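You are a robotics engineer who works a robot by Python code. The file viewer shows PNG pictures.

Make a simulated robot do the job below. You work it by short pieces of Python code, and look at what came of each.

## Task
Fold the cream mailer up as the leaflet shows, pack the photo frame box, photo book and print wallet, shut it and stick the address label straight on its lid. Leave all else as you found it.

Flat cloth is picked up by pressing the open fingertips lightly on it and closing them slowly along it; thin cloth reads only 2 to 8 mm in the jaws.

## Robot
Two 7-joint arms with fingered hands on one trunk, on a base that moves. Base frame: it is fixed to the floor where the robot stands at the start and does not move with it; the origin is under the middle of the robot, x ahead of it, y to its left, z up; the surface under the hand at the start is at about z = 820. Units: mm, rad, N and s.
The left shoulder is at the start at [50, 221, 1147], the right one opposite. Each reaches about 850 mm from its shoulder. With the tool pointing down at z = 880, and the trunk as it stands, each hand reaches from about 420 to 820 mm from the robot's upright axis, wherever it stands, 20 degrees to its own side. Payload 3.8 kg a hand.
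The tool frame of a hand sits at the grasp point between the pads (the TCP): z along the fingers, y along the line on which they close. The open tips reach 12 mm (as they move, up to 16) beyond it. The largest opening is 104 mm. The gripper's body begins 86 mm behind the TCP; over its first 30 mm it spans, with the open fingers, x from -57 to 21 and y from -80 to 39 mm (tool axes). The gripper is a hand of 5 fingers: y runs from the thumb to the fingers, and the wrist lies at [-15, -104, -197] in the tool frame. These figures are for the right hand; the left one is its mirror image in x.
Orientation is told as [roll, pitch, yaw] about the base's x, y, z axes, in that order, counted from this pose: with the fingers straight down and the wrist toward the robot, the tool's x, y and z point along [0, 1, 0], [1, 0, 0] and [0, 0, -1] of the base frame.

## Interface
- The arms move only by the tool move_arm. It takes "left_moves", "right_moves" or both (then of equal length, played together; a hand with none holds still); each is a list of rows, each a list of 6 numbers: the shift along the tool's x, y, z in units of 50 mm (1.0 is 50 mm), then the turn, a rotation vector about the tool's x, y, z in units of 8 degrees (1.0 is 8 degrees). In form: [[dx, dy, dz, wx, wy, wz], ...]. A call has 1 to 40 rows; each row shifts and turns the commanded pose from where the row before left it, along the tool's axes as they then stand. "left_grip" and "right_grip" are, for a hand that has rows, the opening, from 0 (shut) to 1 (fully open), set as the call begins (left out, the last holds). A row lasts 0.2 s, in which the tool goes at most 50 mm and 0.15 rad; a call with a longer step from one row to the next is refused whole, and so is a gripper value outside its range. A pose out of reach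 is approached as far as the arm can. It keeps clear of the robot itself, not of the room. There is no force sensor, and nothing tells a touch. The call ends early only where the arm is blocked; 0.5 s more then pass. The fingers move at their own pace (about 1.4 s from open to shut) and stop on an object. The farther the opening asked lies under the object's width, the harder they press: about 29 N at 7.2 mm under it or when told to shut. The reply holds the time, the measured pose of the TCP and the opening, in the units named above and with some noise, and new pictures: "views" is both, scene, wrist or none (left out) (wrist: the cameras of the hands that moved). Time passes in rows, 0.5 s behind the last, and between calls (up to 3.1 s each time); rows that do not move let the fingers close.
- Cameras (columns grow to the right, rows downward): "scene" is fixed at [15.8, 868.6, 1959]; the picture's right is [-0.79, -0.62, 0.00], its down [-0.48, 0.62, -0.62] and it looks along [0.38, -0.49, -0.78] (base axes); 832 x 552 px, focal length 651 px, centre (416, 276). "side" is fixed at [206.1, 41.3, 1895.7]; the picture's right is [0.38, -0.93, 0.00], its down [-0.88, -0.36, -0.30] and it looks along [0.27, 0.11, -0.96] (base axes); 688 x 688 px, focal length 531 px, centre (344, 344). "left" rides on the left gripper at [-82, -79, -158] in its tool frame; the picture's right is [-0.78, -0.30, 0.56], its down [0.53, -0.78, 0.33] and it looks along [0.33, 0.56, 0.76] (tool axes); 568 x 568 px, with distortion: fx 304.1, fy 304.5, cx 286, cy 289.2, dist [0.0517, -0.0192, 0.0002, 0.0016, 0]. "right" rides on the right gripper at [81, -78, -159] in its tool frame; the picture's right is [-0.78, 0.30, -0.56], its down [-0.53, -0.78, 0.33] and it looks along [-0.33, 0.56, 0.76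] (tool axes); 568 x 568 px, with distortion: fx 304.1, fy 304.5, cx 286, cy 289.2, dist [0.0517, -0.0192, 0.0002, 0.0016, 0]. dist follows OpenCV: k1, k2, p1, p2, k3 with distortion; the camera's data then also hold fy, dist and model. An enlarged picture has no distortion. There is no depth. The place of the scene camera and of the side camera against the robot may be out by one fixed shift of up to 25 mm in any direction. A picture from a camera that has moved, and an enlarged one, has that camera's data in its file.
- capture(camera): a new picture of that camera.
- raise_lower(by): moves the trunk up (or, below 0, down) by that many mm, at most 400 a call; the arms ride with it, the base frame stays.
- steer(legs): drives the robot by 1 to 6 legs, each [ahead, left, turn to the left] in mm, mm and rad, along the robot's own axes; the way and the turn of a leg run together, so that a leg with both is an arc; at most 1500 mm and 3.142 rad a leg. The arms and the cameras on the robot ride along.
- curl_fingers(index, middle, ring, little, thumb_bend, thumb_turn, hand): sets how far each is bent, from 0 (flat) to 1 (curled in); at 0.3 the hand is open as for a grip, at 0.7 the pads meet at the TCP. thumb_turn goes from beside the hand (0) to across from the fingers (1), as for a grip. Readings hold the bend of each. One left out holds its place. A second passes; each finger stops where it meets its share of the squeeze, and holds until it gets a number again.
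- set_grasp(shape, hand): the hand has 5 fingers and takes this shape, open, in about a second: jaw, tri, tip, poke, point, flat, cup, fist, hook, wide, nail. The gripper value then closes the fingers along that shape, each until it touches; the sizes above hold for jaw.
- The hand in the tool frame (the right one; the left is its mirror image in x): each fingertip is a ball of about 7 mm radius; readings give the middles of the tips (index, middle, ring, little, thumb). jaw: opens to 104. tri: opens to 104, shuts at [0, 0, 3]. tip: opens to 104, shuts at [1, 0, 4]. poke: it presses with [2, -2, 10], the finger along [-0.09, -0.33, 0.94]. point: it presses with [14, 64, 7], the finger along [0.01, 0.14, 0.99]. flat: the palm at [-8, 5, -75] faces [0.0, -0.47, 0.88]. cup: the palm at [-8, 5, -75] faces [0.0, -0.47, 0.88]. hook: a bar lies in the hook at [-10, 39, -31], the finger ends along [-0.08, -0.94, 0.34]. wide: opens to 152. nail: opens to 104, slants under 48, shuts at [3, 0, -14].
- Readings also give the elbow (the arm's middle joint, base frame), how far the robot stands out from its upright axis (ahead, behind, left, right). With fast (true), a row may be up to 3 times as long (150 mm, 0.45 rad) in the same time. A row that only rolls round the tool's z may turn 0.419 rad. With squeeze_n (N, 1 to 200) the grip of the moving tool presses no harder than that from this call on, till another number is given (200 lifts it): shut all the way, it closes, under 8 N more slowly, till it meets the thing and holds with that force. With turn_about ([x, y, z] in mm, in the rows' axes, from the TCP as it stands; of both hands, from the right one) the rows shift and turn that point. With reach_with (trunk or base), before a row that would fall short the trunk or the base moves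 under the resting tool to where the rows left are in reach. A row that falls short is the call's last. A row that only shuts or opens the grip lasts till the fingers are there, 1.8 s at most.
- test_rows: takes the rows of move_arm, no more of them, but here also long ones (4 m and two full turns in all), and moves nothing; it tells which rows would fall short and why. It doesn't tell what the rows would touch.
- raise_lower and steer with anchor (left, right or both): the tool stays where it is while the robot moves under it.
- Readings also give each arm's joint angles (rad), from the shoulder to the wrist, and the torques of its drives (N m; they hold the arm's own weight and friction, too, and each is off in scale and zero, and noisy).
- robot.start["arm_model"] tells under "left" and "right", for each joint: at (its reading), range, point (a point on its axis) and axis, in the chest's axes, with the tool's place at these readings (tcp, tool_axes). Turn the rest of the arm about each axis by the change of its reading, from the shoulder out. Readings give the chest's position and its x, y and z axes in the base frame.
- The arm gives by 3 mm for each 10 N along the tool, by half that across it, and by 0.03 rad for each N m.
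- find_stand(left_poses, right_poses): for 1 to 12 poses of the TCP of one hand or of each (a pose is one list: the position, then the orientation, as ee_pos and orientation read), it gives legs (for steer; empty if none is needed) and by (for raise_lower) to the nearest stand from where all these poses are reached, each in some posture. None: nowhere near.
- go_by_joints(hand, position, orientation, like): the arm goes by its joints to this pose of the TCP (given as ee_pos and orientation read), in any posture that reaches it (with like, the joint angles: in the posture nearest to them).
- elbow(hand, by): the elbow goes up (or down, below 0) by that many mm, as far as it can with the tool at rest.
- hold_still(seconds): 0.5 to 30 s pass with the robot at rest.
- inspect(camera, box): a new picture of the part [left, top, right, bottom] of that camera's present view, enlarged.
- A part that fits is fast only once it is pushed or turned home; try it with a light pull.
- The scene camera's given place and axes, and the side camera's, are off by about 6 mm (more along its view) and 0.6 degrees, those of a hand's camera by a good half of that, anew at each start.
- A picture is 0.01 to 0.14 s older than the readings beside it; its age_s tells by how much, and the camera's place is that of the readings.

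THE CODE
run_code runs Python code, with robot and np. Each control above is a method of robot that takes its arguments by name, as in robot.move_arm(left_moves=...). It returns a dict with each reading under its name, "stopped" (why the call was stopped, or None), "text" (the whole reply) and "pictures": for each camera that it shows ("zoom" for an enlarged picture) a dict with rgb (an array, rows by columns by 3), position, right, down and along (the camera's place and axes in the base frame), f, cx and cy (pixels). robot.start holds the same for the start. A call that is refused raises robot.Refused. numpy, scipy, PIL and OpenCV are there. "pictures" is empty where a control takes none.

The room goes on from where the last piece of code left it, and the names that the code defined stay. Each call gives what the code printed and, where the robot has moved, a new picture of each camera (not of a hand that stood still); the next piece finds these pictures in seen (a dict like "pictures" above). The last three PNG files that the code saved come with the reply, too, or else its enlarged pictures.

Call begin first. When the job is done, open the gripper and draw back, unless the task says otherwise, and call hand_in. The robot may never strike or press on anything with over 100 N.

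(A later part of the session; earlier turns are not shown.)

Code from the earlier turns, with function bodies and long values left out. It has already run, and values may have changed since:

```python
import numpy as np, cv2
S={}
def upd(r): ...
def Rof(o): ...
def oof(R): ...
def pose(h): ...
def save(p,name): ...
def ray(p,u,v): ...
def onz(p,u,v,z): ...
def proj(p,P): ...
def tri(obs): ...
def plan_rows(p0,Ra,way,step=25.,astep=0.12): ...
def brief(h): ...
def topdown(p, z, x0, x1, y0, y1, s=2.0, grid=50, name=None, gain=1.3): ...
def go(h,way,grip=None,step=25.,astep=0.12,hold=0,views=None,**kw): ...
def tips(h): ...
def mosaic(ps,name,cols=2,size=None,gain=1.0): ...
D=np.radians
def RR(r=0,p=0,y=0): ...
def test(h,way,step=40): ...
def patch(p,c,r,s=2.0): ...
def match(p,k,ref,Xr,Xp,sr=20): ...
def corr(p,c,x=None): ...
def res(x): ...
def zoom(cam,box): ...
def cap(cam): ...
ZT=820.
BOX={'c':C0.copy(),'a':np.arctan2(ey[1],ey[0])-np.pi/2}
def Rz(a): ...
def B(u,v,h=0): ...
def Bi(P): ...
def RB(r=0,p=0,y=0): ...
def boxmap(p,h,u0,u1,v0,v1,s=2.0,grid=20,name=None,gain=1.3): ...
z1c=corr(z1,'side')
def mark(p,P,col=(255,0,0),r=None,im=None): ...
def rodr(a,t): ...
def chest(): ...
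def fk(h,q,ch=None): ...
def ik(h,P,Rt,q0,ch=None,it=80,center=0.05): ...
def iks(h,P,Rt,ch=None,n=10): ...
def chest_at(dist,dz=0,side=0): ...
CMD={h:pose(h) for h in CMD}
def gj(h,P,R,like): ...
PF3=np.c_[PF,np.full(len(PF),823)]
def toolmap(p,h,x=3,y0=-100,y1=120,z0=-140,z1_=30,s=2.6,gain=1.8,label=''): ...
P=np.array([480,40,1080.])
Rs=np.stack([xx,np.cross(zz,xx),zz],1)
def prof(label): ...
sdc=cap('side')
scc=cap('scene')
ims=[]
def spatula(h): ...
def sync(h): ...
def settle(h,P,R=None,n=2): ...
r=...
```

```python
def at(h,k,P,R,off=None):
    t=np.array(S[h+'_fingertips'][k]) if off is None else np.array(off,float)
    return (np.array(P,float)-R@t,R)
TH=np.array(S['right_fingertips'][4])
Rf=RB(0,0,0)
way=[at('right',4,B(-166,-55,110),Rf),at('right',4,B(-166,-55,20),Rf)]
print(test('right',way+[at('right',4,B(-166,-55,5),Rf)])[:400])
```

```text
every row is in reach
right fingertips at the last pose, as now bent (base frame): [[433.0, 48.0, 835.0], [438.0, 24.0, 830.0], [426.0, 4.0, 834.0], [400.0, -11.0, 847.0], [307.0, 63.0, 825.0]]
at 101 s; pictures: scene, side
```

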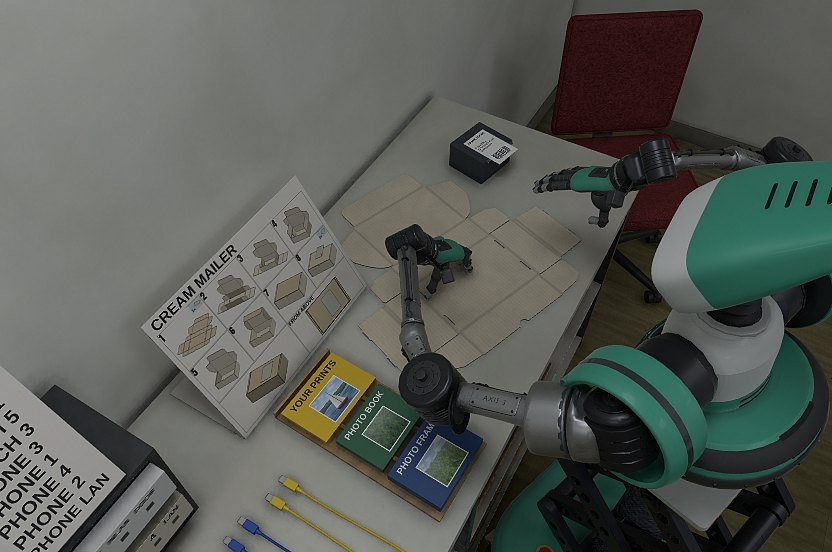

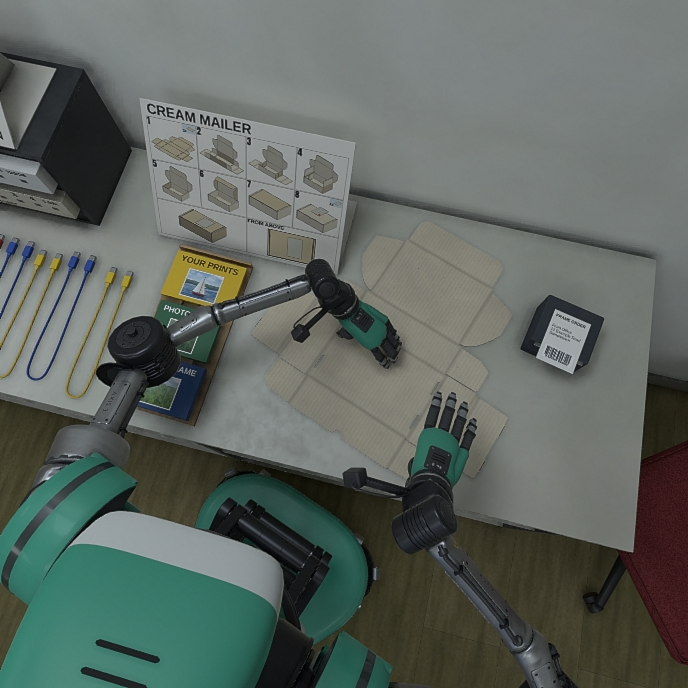

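```python
go('right',way,step=25,hold=1)
settle('right',*at('right',4,B(-166,-55,16),Rf))
def ori(h): return np.round(np.degrees(oof(Rz(-BOX['a'])@pose(h)[1])),1)
for hh in (12,10,9,8,7,6,5):
    go('right',at('right',4,B(-166,-55,hh),Rf,TH))
    print(hh,Bi(tips('right'))[4],Bi(tips('right'))[1],S['right_fingertips'][4],ori('right'),S['right_joint torques'])
def look(cam,P,half=50,gain=1.5,name=None):
    p={'side':sdc,'scene':scc}.get(cam) or cap(cam)
    c=proj(p,P)[0]; dist=(np.array(P)-p['position'])@p['along']; r=max(half*p['f']/dist,12)
    H,W=p['rgb'].shape[:2]; rw=r*W/H
    c=[np.clip(c[0],rw,W-rw),np.clip(c[1],r,H-r)]
    z=zoom(cam,[max(0,c[0]-rw),max(0,c[1]-r),min(W,c[0]+rw),min(H,c[1]+r)])
    z['rgb']=np.clip(z['rgb']*gain,0,255).astype(np.uint8)
    if name: save(z,name)
    return z
mosaic([look('right',B(-155,-55,3),30),look('left',B(-155,-55,3),50)],'a.png')
```

```text
12 [-165.1  -54.9   11.5] [-28.8 -65.7  16.3] [0.7, -30.1, -14.6] [0.  0.  0.4] [10.32, 1.93, 7.66, 4.17, -0.79, 0.02, 0.07]
10 [-166.3  -54.3   11.9] [-30.1 -65.2  16.7] [0.7, -30.1, -14.6] [0.  0.  0.4] [10.58, 1.52, 7.69, 4.39, -0.81, -0.05, 0.05]
9 [-165.5  -55.5   10.1] [-29.2 -66.3  14.9] [0.7, -30.1, -14.6] [0.  0.  0.4] [10.52, 1.2, 7.56, 4.31, -0.84, -0.04, 0.08]
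8 [-167.4  -55.4    7.8] [-31.1 -66.2  12.6] [0.7, -30.1, -14.6] [0.  0.  0.4] [10.27, 2.06, 7.38, 4.68, -0.88, -0.03, 0.07]
7 [-167.4  -55.3    7.2] [-31.1 -66.1  12.3] [0.7, -30.1, -14.6] [ 0.  -0.1  0.4] [9.66, 1.49, 7.1, 4.01, -0.56, -0.13, 0.03]
6 [-166.5  -55.4    7.7] [-30.3 -66.2  12.5] [0.7, -30.1, -14.6] [0.  0.  0.4] [9.38, 1.32, 6.72, 3.74, -0.7, -0.01, 0.09]
5 [-165.5  -55.     7.7] [-30.4 -66.1  12.3] [0.9, -28.9, -14.8] [0.  0.  0.4] [8.66, 1.53, 6.05, 3.01, -0.6, 0.0, 0.04]
at 107 s; pictures: scene, right, side, a.png
```

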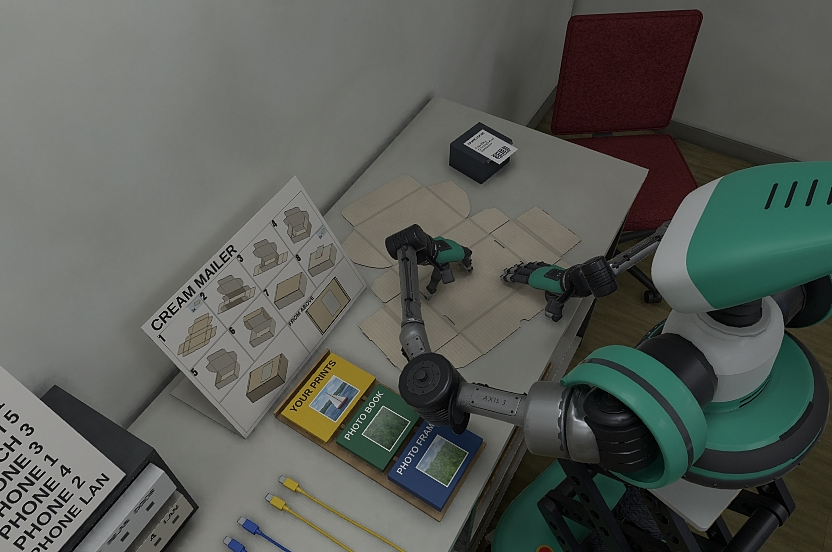

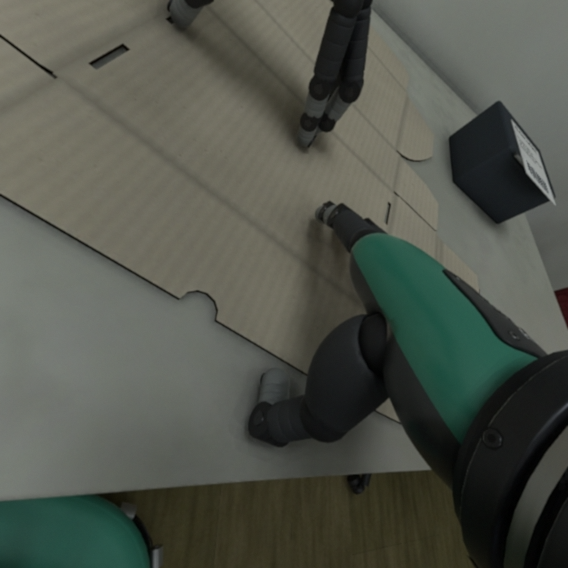

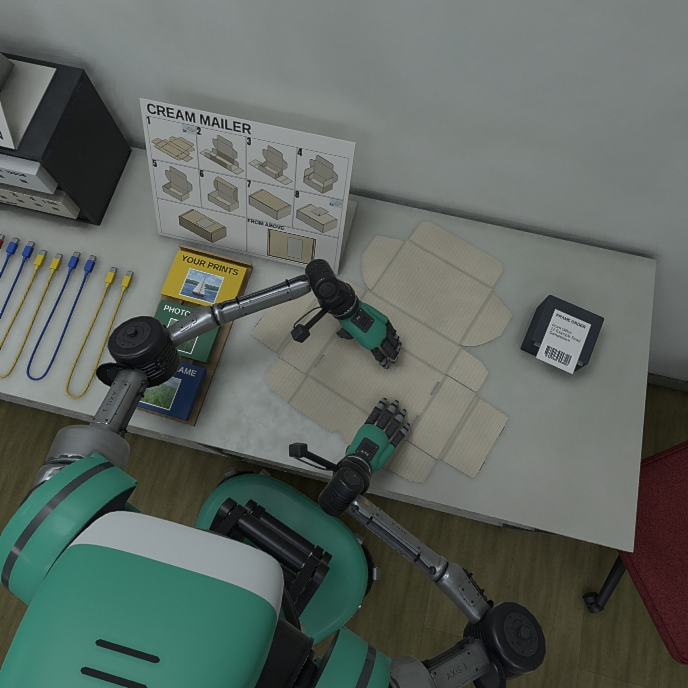

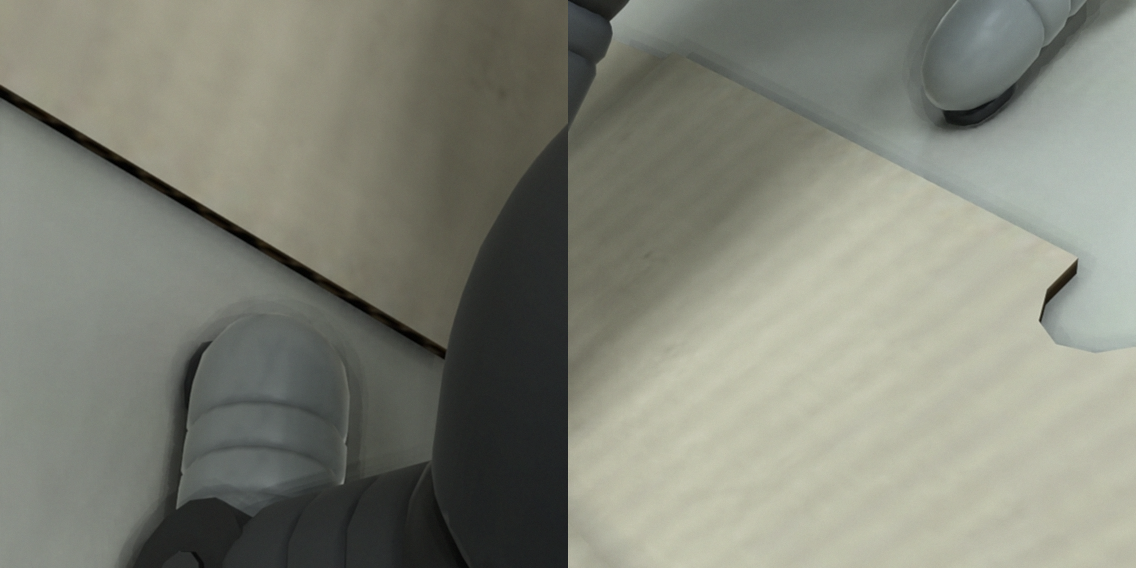

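```python
ims=[]
for uu in (-158,-155,-152):
    go('right',at('right',4,B(uu,-55,6),Rf,TH),step=3)
    print(uu,Bi(tips('right'))[4],S['right_fingertips'][4],ori('right'),S['right_joint torques'],Bi(pose('left')[0]))
    ims.append(look('right',B(-152,-50,3),30))
ims.append(look('left',B(-152,-55,3),50))
mosaic(ims,'a.png')
```

```text
-158 [-159.9  -54.7    7.1] [1.0, -30.2, -14.5] [-0.   0.1  0.5] [9.63, 2.08, 6.54, 3.1, -0.82, 0.06, 0.07] [33.1 52.6 13.7]
-155 [-156.6  -54.4    7.9] [1.0, -30.2, -14.5] [0.1 0.2 0.4] [10.05, 1.78, 6.76, 2.69, -0.69, -0.05, -0.03] [33.  52.7 13.8]
-152 [-155.1  -54.8    8.1] [1.0, -30.2, -14.5] [0.1 0.2 0.4] [11.48, 3.11, 7.95, 2.07, -1.21, -0.08, -0.01] [32.  52.9 14. ]
at 110 s; pictures: scene, right, side, a.png
```

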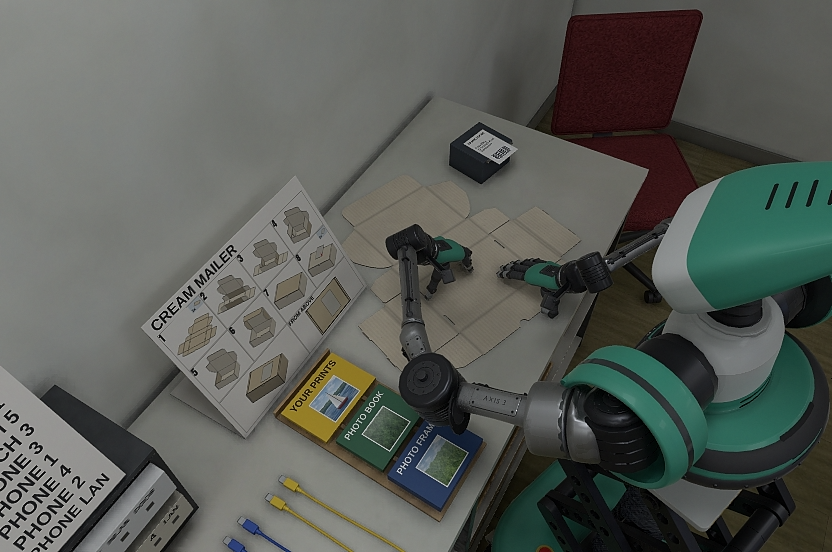

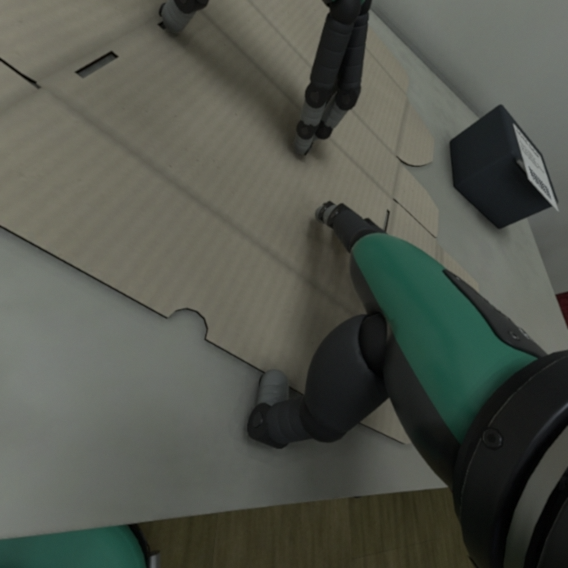

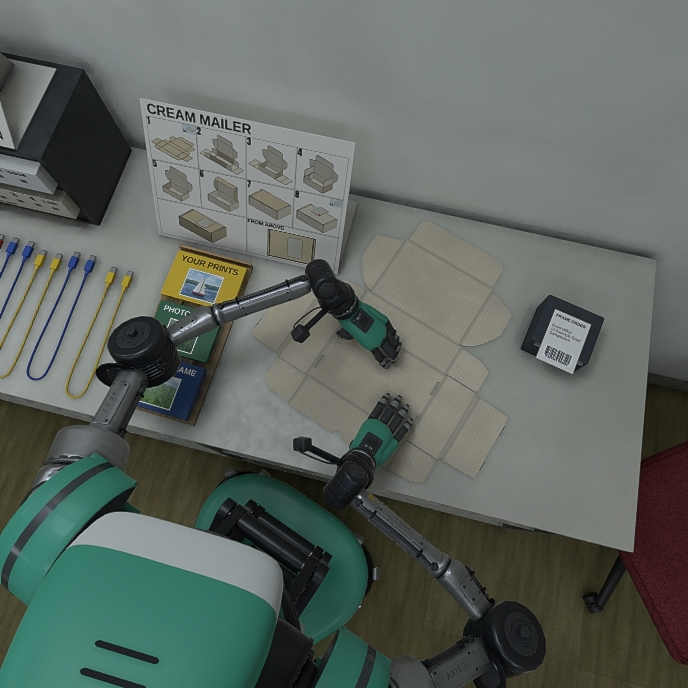

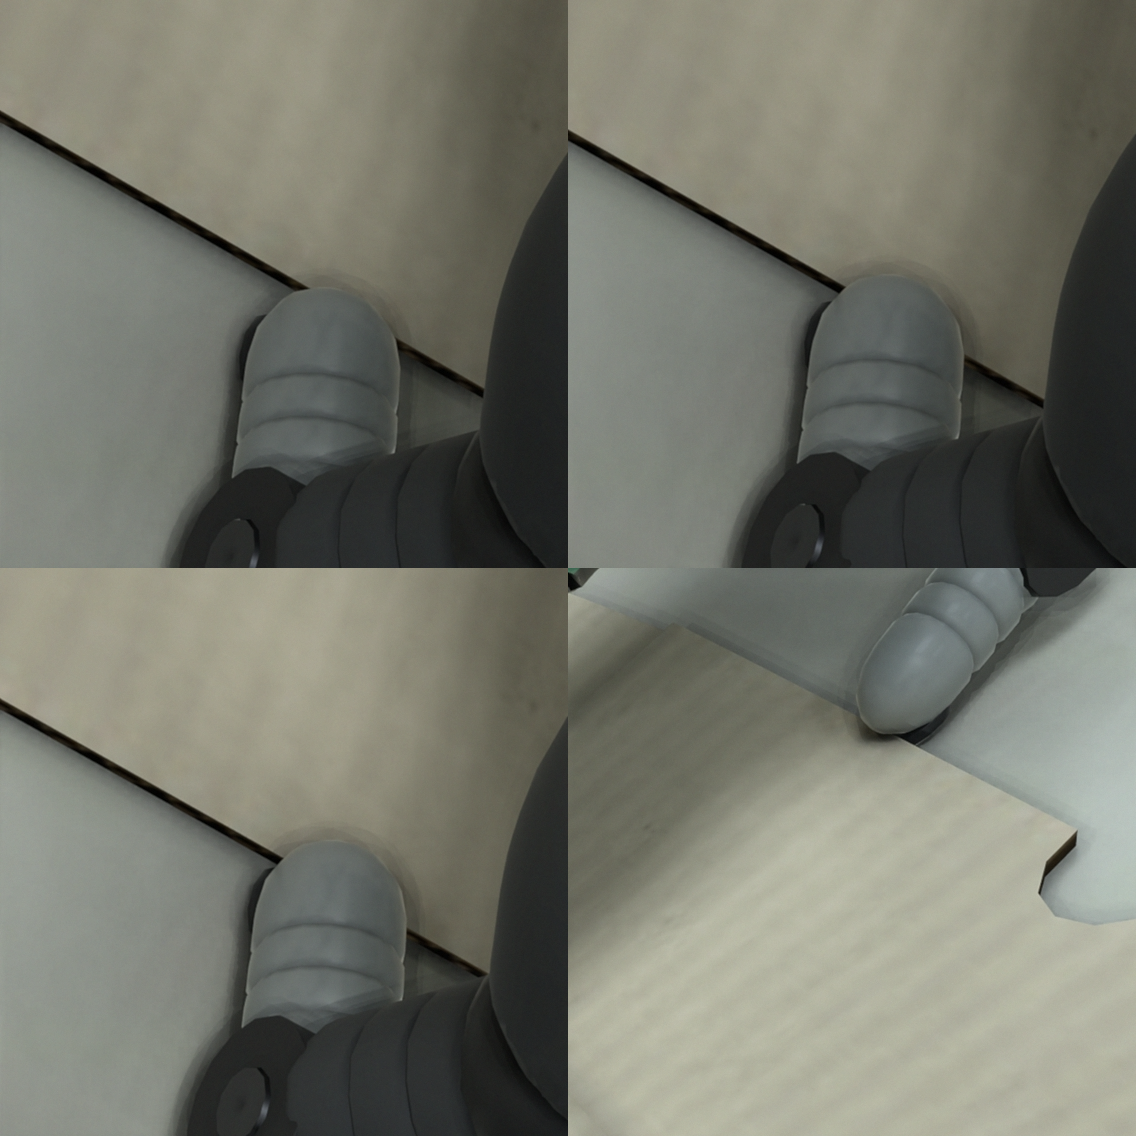

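```python
def arcF(ang,r,v=-55): return B(-79-r*np.cos(D(ang)),v,2+r*np.sin(D(ang)))
ims=[]
for a_ in (8,14,22):
    go('right',at('right',4,arcF(a_,73),Rf,TH),step=3)
    print(a_,Bi(arcF(a_,73)),Bi(tips('right'))[4],S['right_fingertips'][4],ori('right'),S['right_joint torques'],Bi(pose('left')[0]))
    ims.append(look('left',B(-150,-45,15),50))
ims.append(look('scene',B(-120,-20,10),120))
mosaic(ims,'a.png')
```

```text
8 [-151.3  -55.    12.2] [-155.6  -54.    11.3] [2.2, -31.1, -13.7] [0.1 0.  0.5] [12.4, 1.82, 8.95, 3.64, -1.53, 0.03, 0.08] [32.7 52.3 13.6]
14 [-149.8  -55.    19.7] [-150.3  -54.4   21.2] [1.1, -29.5, -14.6] [0.1 0.  0.5] [11.5, 1.55, 7.96, 4.22, -0.8, -0.07, 0.03] [32.7 52.3 13.7]
22 [-146.7  -55.    29.3] [-146.5  -56.6   31.1] [1.1, -29.5, -14.6] [0.1 0.  0.5] [11.27, 1.78, 7.74, 4.0, -0.83, -0.01, 0.02] [32.4 52.2 13.8]
at 113 s; pictures: scene, right, side, a.png
```

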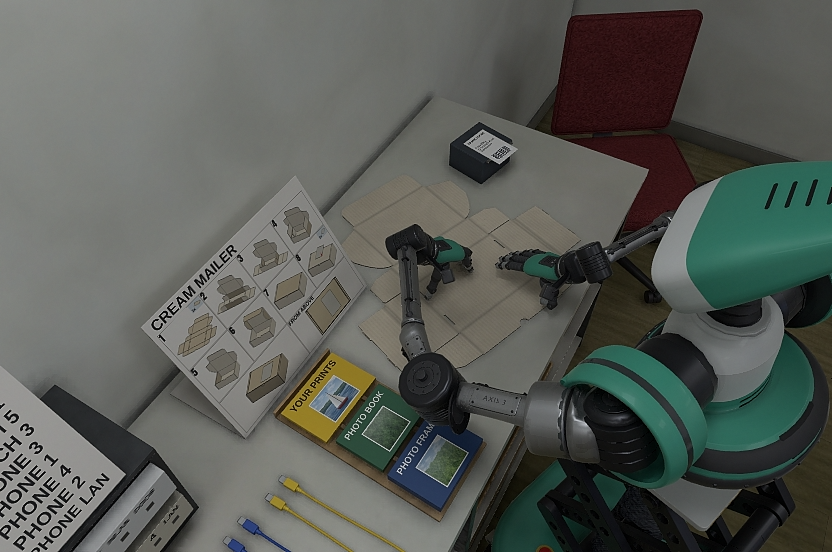

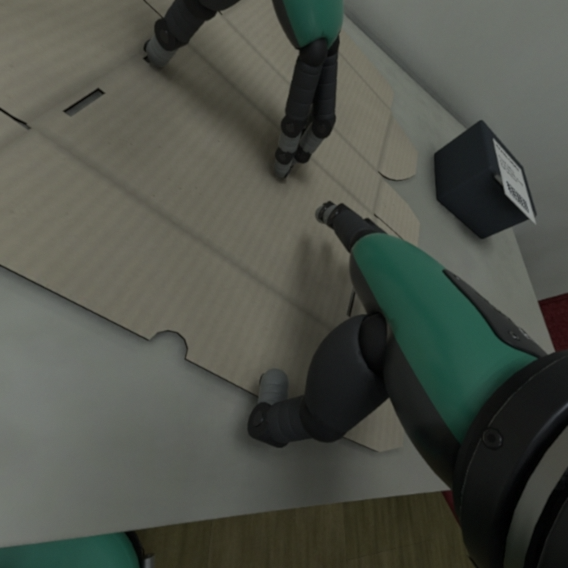

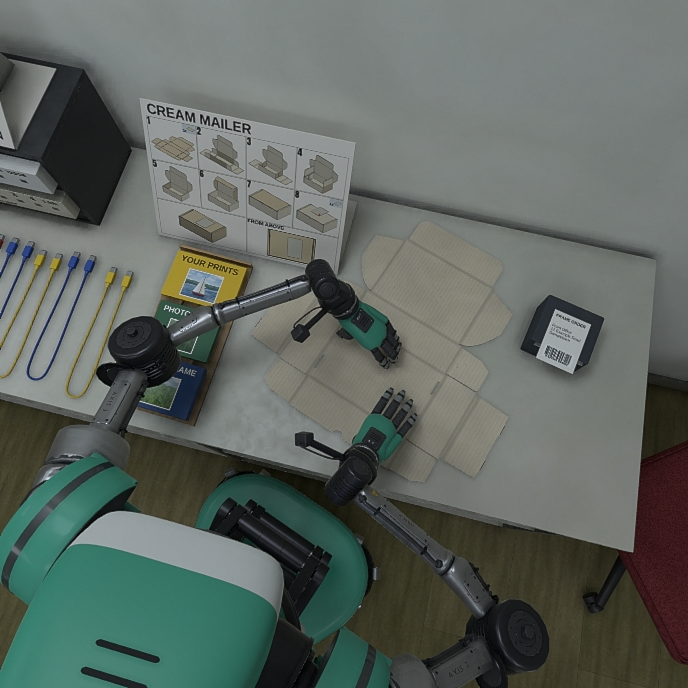

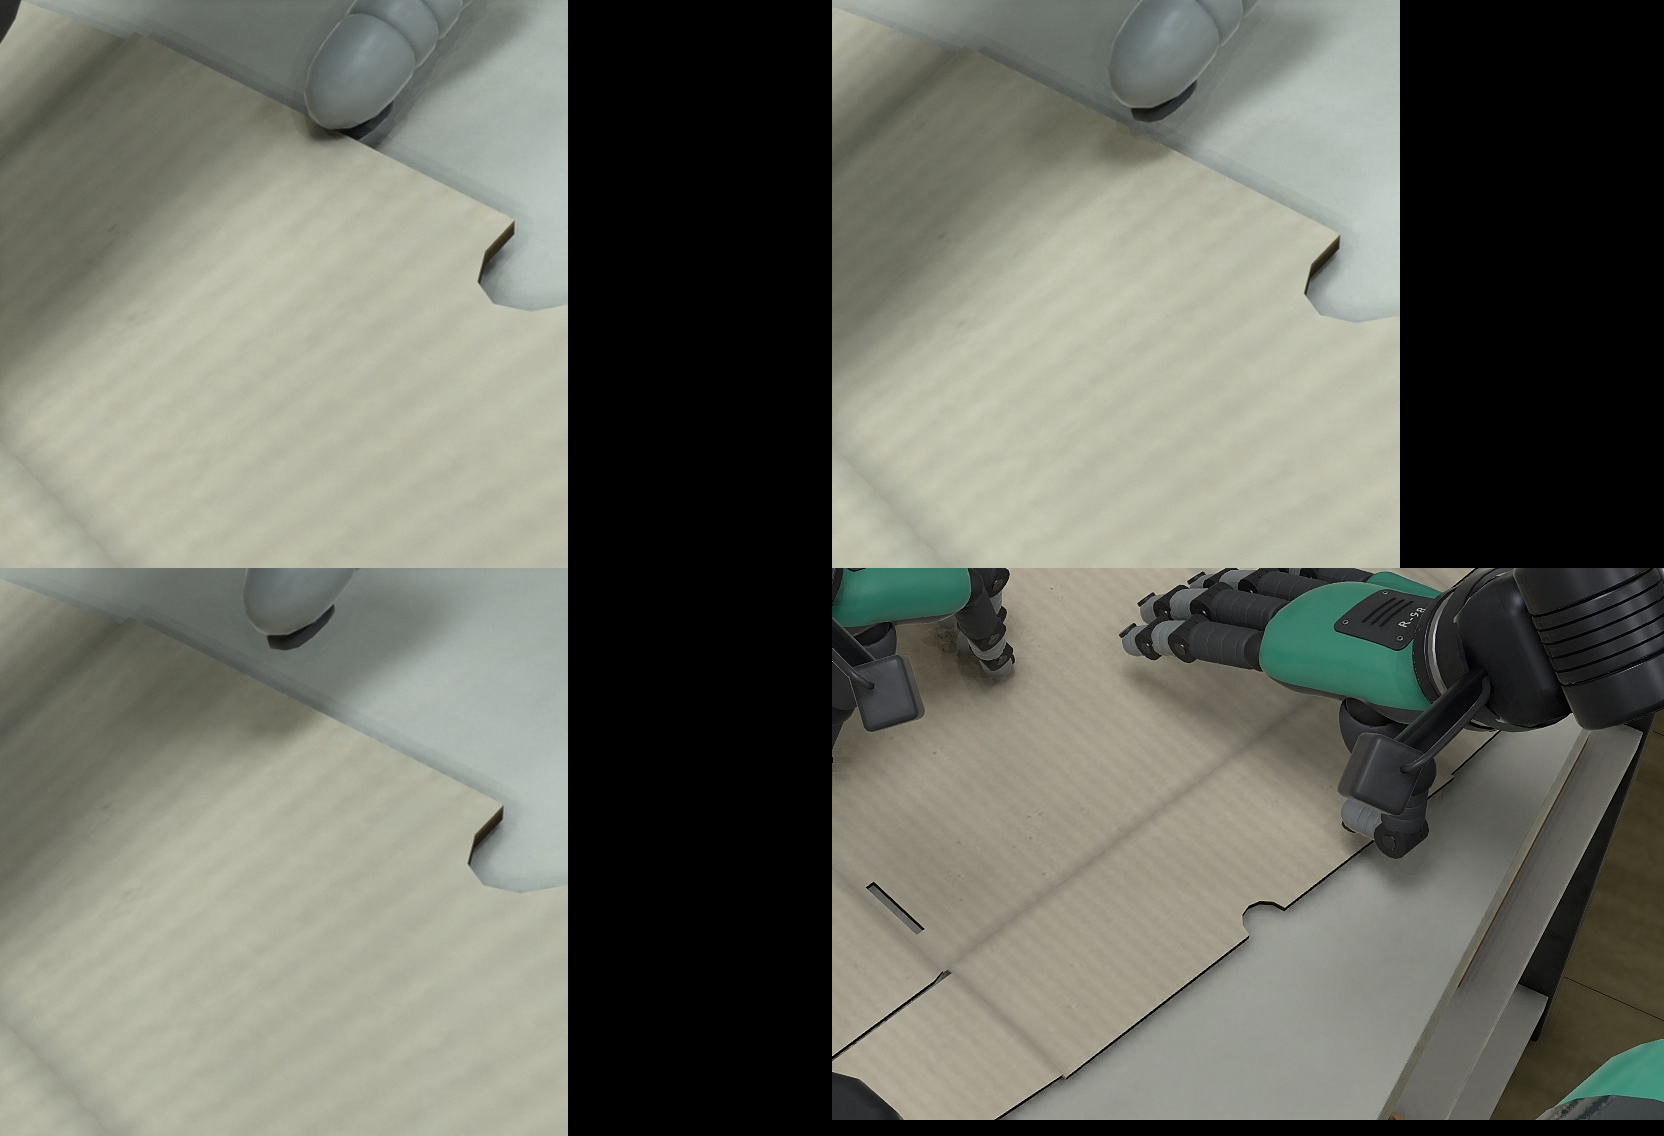

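```python
def force(h,t0,pt=None):
    p,R,pts,axs=fk(h,S[h+'_joint angles']); p=p if pt is None else pt
    J=np.cross(axs,(p-pts)/1000.)
    w=np.array([1,1,1,1,3,3,3.]); dt=np.array(S[h+'_joint torques'])-np.array(t0)
    F=np.linalg.lstsq(J*w[:,None],dt*w,rcond=None)[0]
    return F@Rz(BOX['a'])   # force that the hand exerts, box axes
go('left',(B(35,52,9),None))
go('right',[at('right',4,B(-164,-55,25),Rf,TH),at('right',4,B(-164,-55,10),Rf,TH)],step=10); t0=S['right_joint torques']
go('right',at('right',4,B(-164,-55,6),Rf,TH)); print(force('right',t0,tips('right')[4]))
go('right',at('right',4,B(-149,-55,5),Rf,TH),step=4); print(Bi(tips('right'))[4],force('right',t0,tips('right')[4]),S['right_fingertips'][4])
ims=[look('left',B(-150,-45,15),50)]
go('right',[at('right',4,arcF(a_,70),Rf,TH) for a_ in (6,10,15,20,25,30,35)],step=10)
print(Bi(tips('right'))[4],force('right',t0,tips('right')[4]),S['right_fingertips'][4],Bi(pose('left')[0]))
ims.append(look('left',B(-140,-45,30),60))
mosaic(ims,'a.png')
```

```text
[ 0.4  0.2 -3.3]
[-155.4  -54.3    9. ] [ 7.3  0.1 -6.3] [1.2, -31.3, -15.0]
[-136.8  -55.    43.8] [ 1.   0.1 -0.4] [0.3, -29.8, -15.3] [32.1 52.8 12.1]
at 119 s; pictures: scene, right, left, side, a.png
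```

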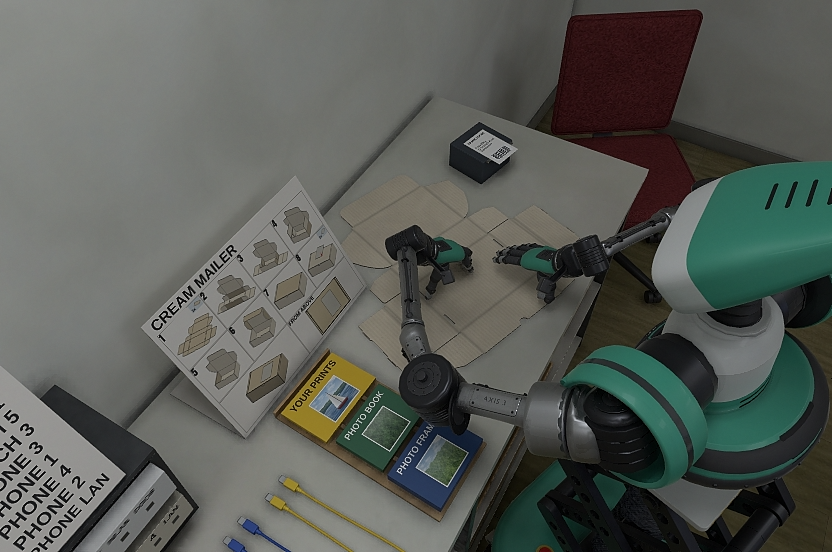

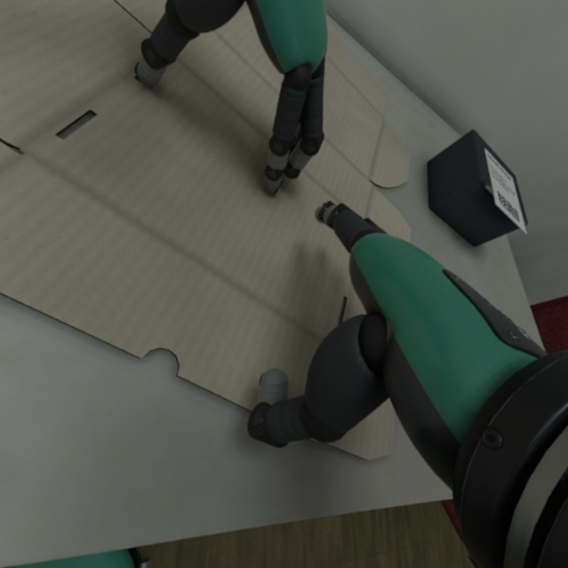

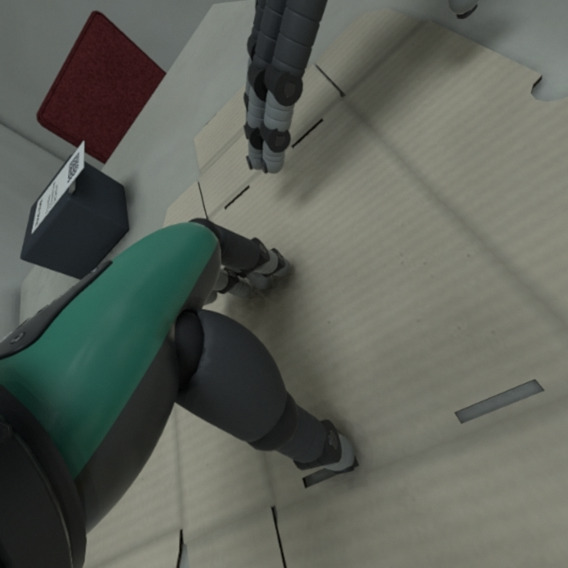

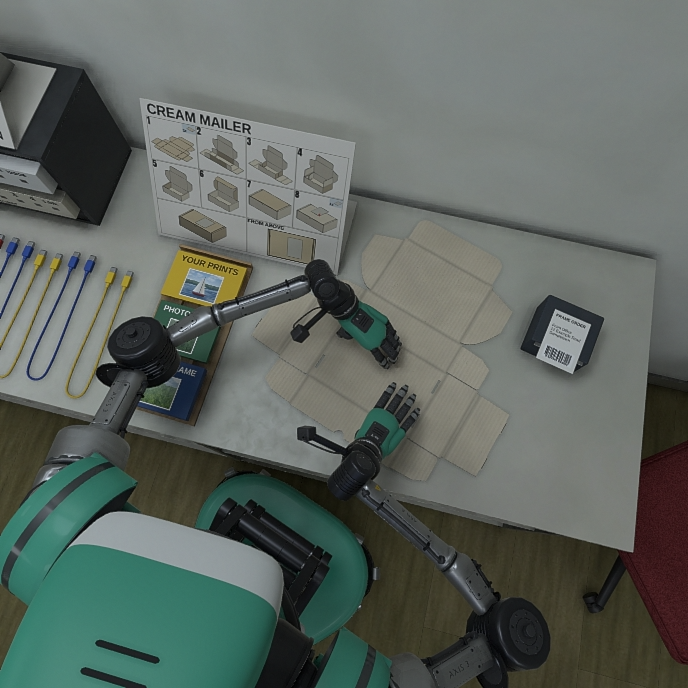

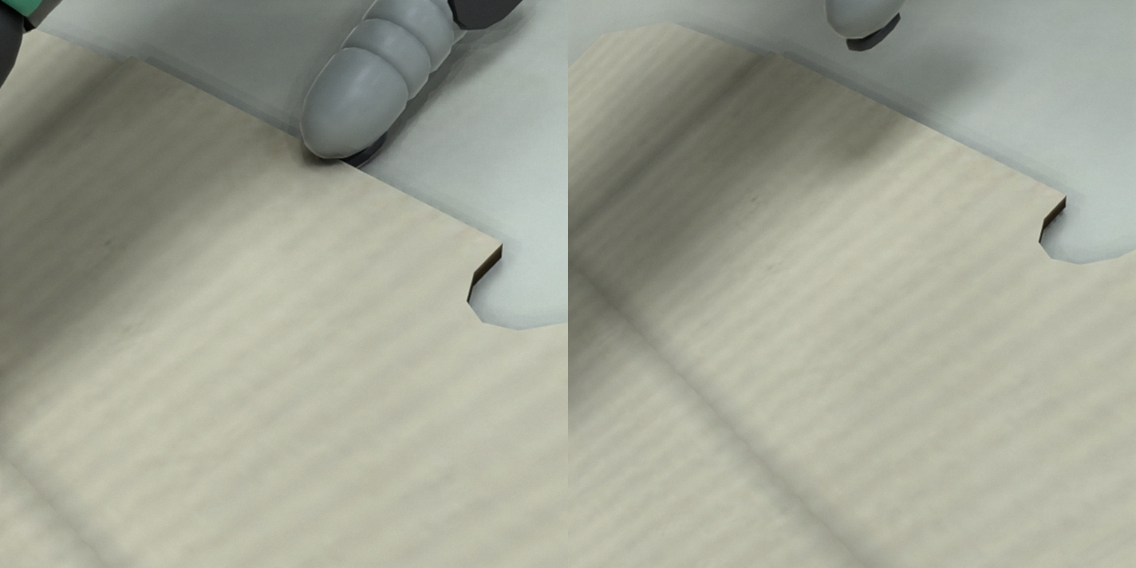

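```python
BOX0={'c':BOX['c'].copy(),'a':BOX['a']}
FB=Bi(PF3)
def bpatch(p,box,c,r,s=2.0):
    n=int(2*r*s)+1
    U,V=np.meshgrid(c[0]+r-np.arange(n)/s,c[1]+r-np.arange(n)/s,indexing='ij')
    P=np.stack([U.ravel(),V.ravel(),np.full(U.size,c[2])],1)@Rz(box['a']).T+np.r_[box['c'],ZT]
    uv=proj(p,P).astype(np.float32); H,W=p['rgb'].shape[:2]
    ok=((uv[:,0]>0)&(uv[:,0]<W-1)&(uv[:,1]>0)&(uv[:,1]<H-1)).mean()
    im=cv2.remap(np.asarray(p['rgb']).astype(np.float32),uv[:,0].reshape(n,n),uv[:,1].reshape(n,n),cv2.INTER_CUBIC,borderMode=cv2.BORDER_REPLICATE)
    g=cv2.GaussianBlur(im.mean(2),(0,0),1.5); return g-cv2.GaussianBlur(g,(0,0),10),ok
def fitbox(src,dst,apply=True):
    src=np.array(src)[:,:2]; dst=np.array(dst)[:,:2]   # box coords -> box coords as seen now
    a,b=src-src.mean(0),dst-dst.mean(0); th=np.arctan2((a[:,0]*b[:,1]-a[:,1]*b[:,0]).sum(),(a*b).sum())
    R2=Rz(th)[:2,:2]; t=dst.mean(0)-R2@src.mean(0); rs=np.linalg.norm(src@R2.T+t-dst,axis=1)
    if apply:
        BOX['c']=B(t[0],t[1])[:2]; BOX['a']+=th
    return t,np.degrees(th),rs
def locate(ks=range(24),sr=15,p=None,thr=0.7):
    if p is None: p=look('side',B(40,0,0),300,gain=1)
    src=[];dst=[]
    for k in ks:
        t,_=bpatch(z1c,BOX0,FB[k],19); im,ok=bpatch(p,BOX,FB[k],19+sr)
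        m=cv2.matchTemplate(im,t,cv2.TM_CCOEFF_NORMED); _,v,_,(a,b)=cv2.minMaxLoc(m)
        if v>thr and ok>0.7 and 0<a<m.shape[1]-1 and 0<b<m.shape[0]-1: src.append(FB[k]); dst.append(FB[k]+[sr-b/2,sr-a/2,0])
    while len(src)>2:
        t,th,rs=fitbox(src,dst,False)
        if rs.max()<2: break
        i=int(rs.argmax()); src.pop(i); dst.pop(i)
    if len(src)<2: print('locate failed'); return p
    t,th,rs=fitbox(src,dst); print('locate n',len(src),'shift',t,'turn %.2f'%th,'res %.1f'%rs.max(),'->',BOX['c'],'%.2f'%np.degrees(BOX['a'])); return p
locate()
Rf=RB()
go('right',at('right',4,B(-150,-55,50),Rf,TH))
upd(robot.curl_fingers(thumb_bend=0.4,hand='right')); upd(robot.hold_still(seconds=0.7)); print(S['right_fingertips'])
TH2=np.array(S['right_fingertips'][4])
print(test('right',[at('right',4,B(-166,-50,25),Rf,TH2),at('right',4,B(-166,-50,6),Rf,TH2)])[:200])
go('right',[at('right',4,B(-166,-50,25),Rf,TH2)],step=10); settle('right',*at('right',4,B(-166,-50,12),Rf,TH2)); t0=S['right_joint torques']
go('right',at('right',4,B(-166,-50,6.5),Rf,TH2)); print(Bi(tips('right'))[4],force('right',t0,tips('right')[4]))
go('right',at('right',4,B(-152,-50,6),Rf,TH2),step=4); print(Bi(tips('right'))[4],force('right',t0,tips('right')[4]),S['right_fingertips'][4])
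ims=[look('left',B(-150,-40,10),50)]
for a_ in (6,9,12,16,22):
    go('right',at('right',4,arcF(a_,73,-50),Rf,TH2),step=10)
    print(a_,Bi(tips('right'))[4],force('right',t0,tips('right')[4]),S['right_fingertips'][4])
    ims.append(look('left',B(-150,-40,10),50))
mosaic(ims,'a.png',cols=3)
```

```text
locate n 18 shift [ 2.6 -0.7] turn 0.74 res 0.6 -> [483.5  82.2] -10.90
[[11.2, 96.0, -24.9], [-11.1, 106.1, -19.4], [-33.1, 98.5, -23.9], [-52.8, 76.4, -37.6], [-14.0, -48.0, 2.7]]
every row is in reach
right fingertips at the last pose, as now bent (base frame): [[456.0, 63.0, 855.0], [462.0, 38.0, 850.0], [450.0, 18.0, 854.0], [425.0, 3.0, 867.0], [308.0, 62.0, 827.0]]
[-167.7  -53.3    8.9] [-0.1  0.5 -0.3]
[-155.3  -58.     9.8] [ 0.6  0.4 -0. ] [-21.8, -52.1, -0.9]
6 [-154.5  -61.6   14.6] [-0.3  0.5  1.7] [-25.0, -51.3, -2.2]
9 [-152.4  -59.7   18.9] [-0.2  0.5  1.3] [-25.0, -51.3, -2.2]
12 [-151.6  -60.4   20.9] [0.  0.2 1.4] [-25.0, -51.3, -2.2]
16 [-151.5  -59.    27.1] [0.2 0.1 1.3] [-25.0, -51.3, -2.2]
22 [-149.7  -61.5   34.8] [-0.1 -0.   1.8] [-25.0, -51.3, -2.2]
at 131 s; pictures: scene, right, side, a.png
```

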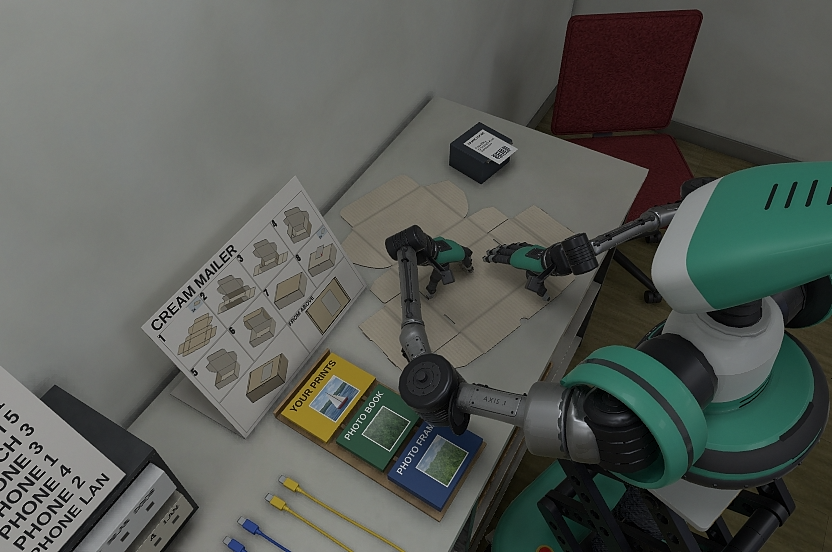

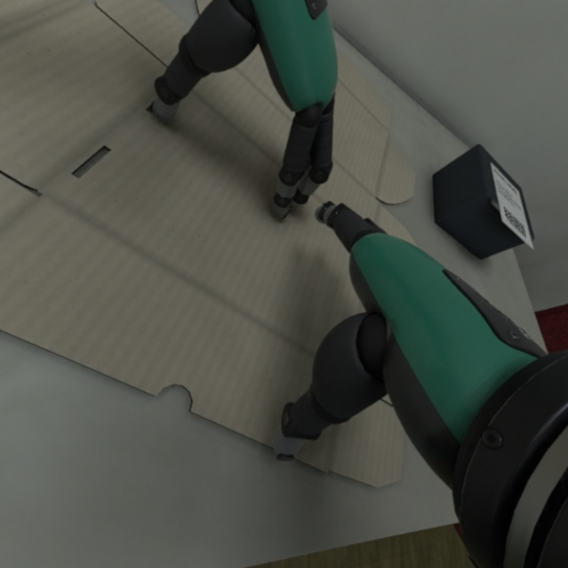

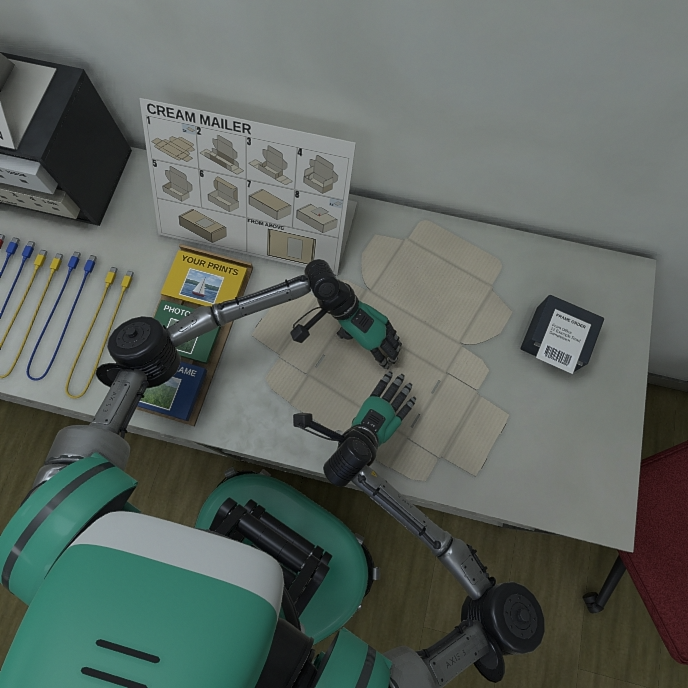

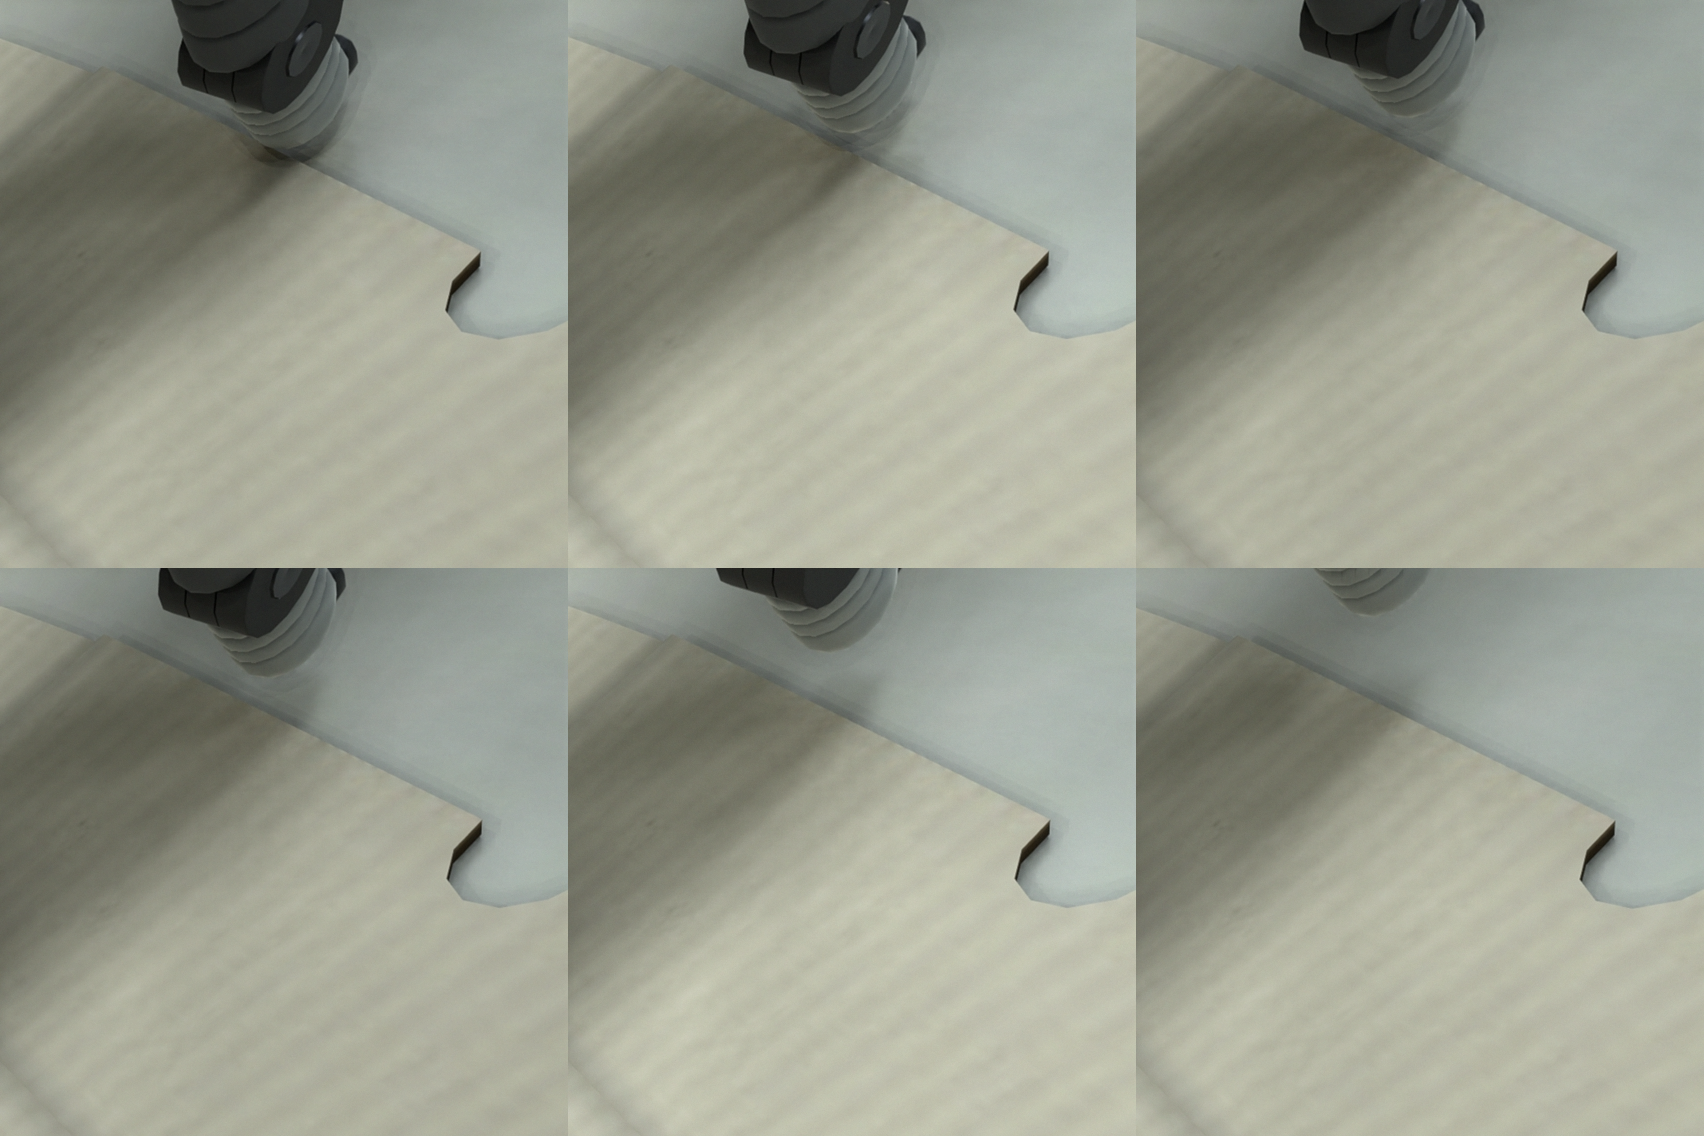

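```python
go('right',[(B(-110,-90,120),Rf),(B(-80,-230,170),RB(0,0,20))],step=25)
upd(robot.set_grasp(shape='jaw',hand='right'))
pL,RL=CMD['left']
go('left',(pL+[0,0,2.5],None))
d=Rz(BOX['a'])@[-85,0,0]
print(test('left',(CMD['left'][0]+d,None))[:200])
go('left',(CMD['left'][0]+d,None),step=8)
go('left',(CMD['left'][0]+[0,0,30],None),step=10)
BOX['c']=BOX['c']+d[:2]
p=locate(sr=25)
boxmap(p,1,-260,390,-330,330,1.6,name='a.png',grid=50)
```

```text
every row is in reach
left fingertips at the last pose, as now bent (base frame): [[422.0, 90.0, 828.0], [438.0, 85.0, 827.0], [455.0, 81.0, 831.0], [470.0, 81.0, 850.0], [452.0, 203.0, 829.0]]
locate failed
at 142 s; pictures: scene, right, left, side, a.png
```

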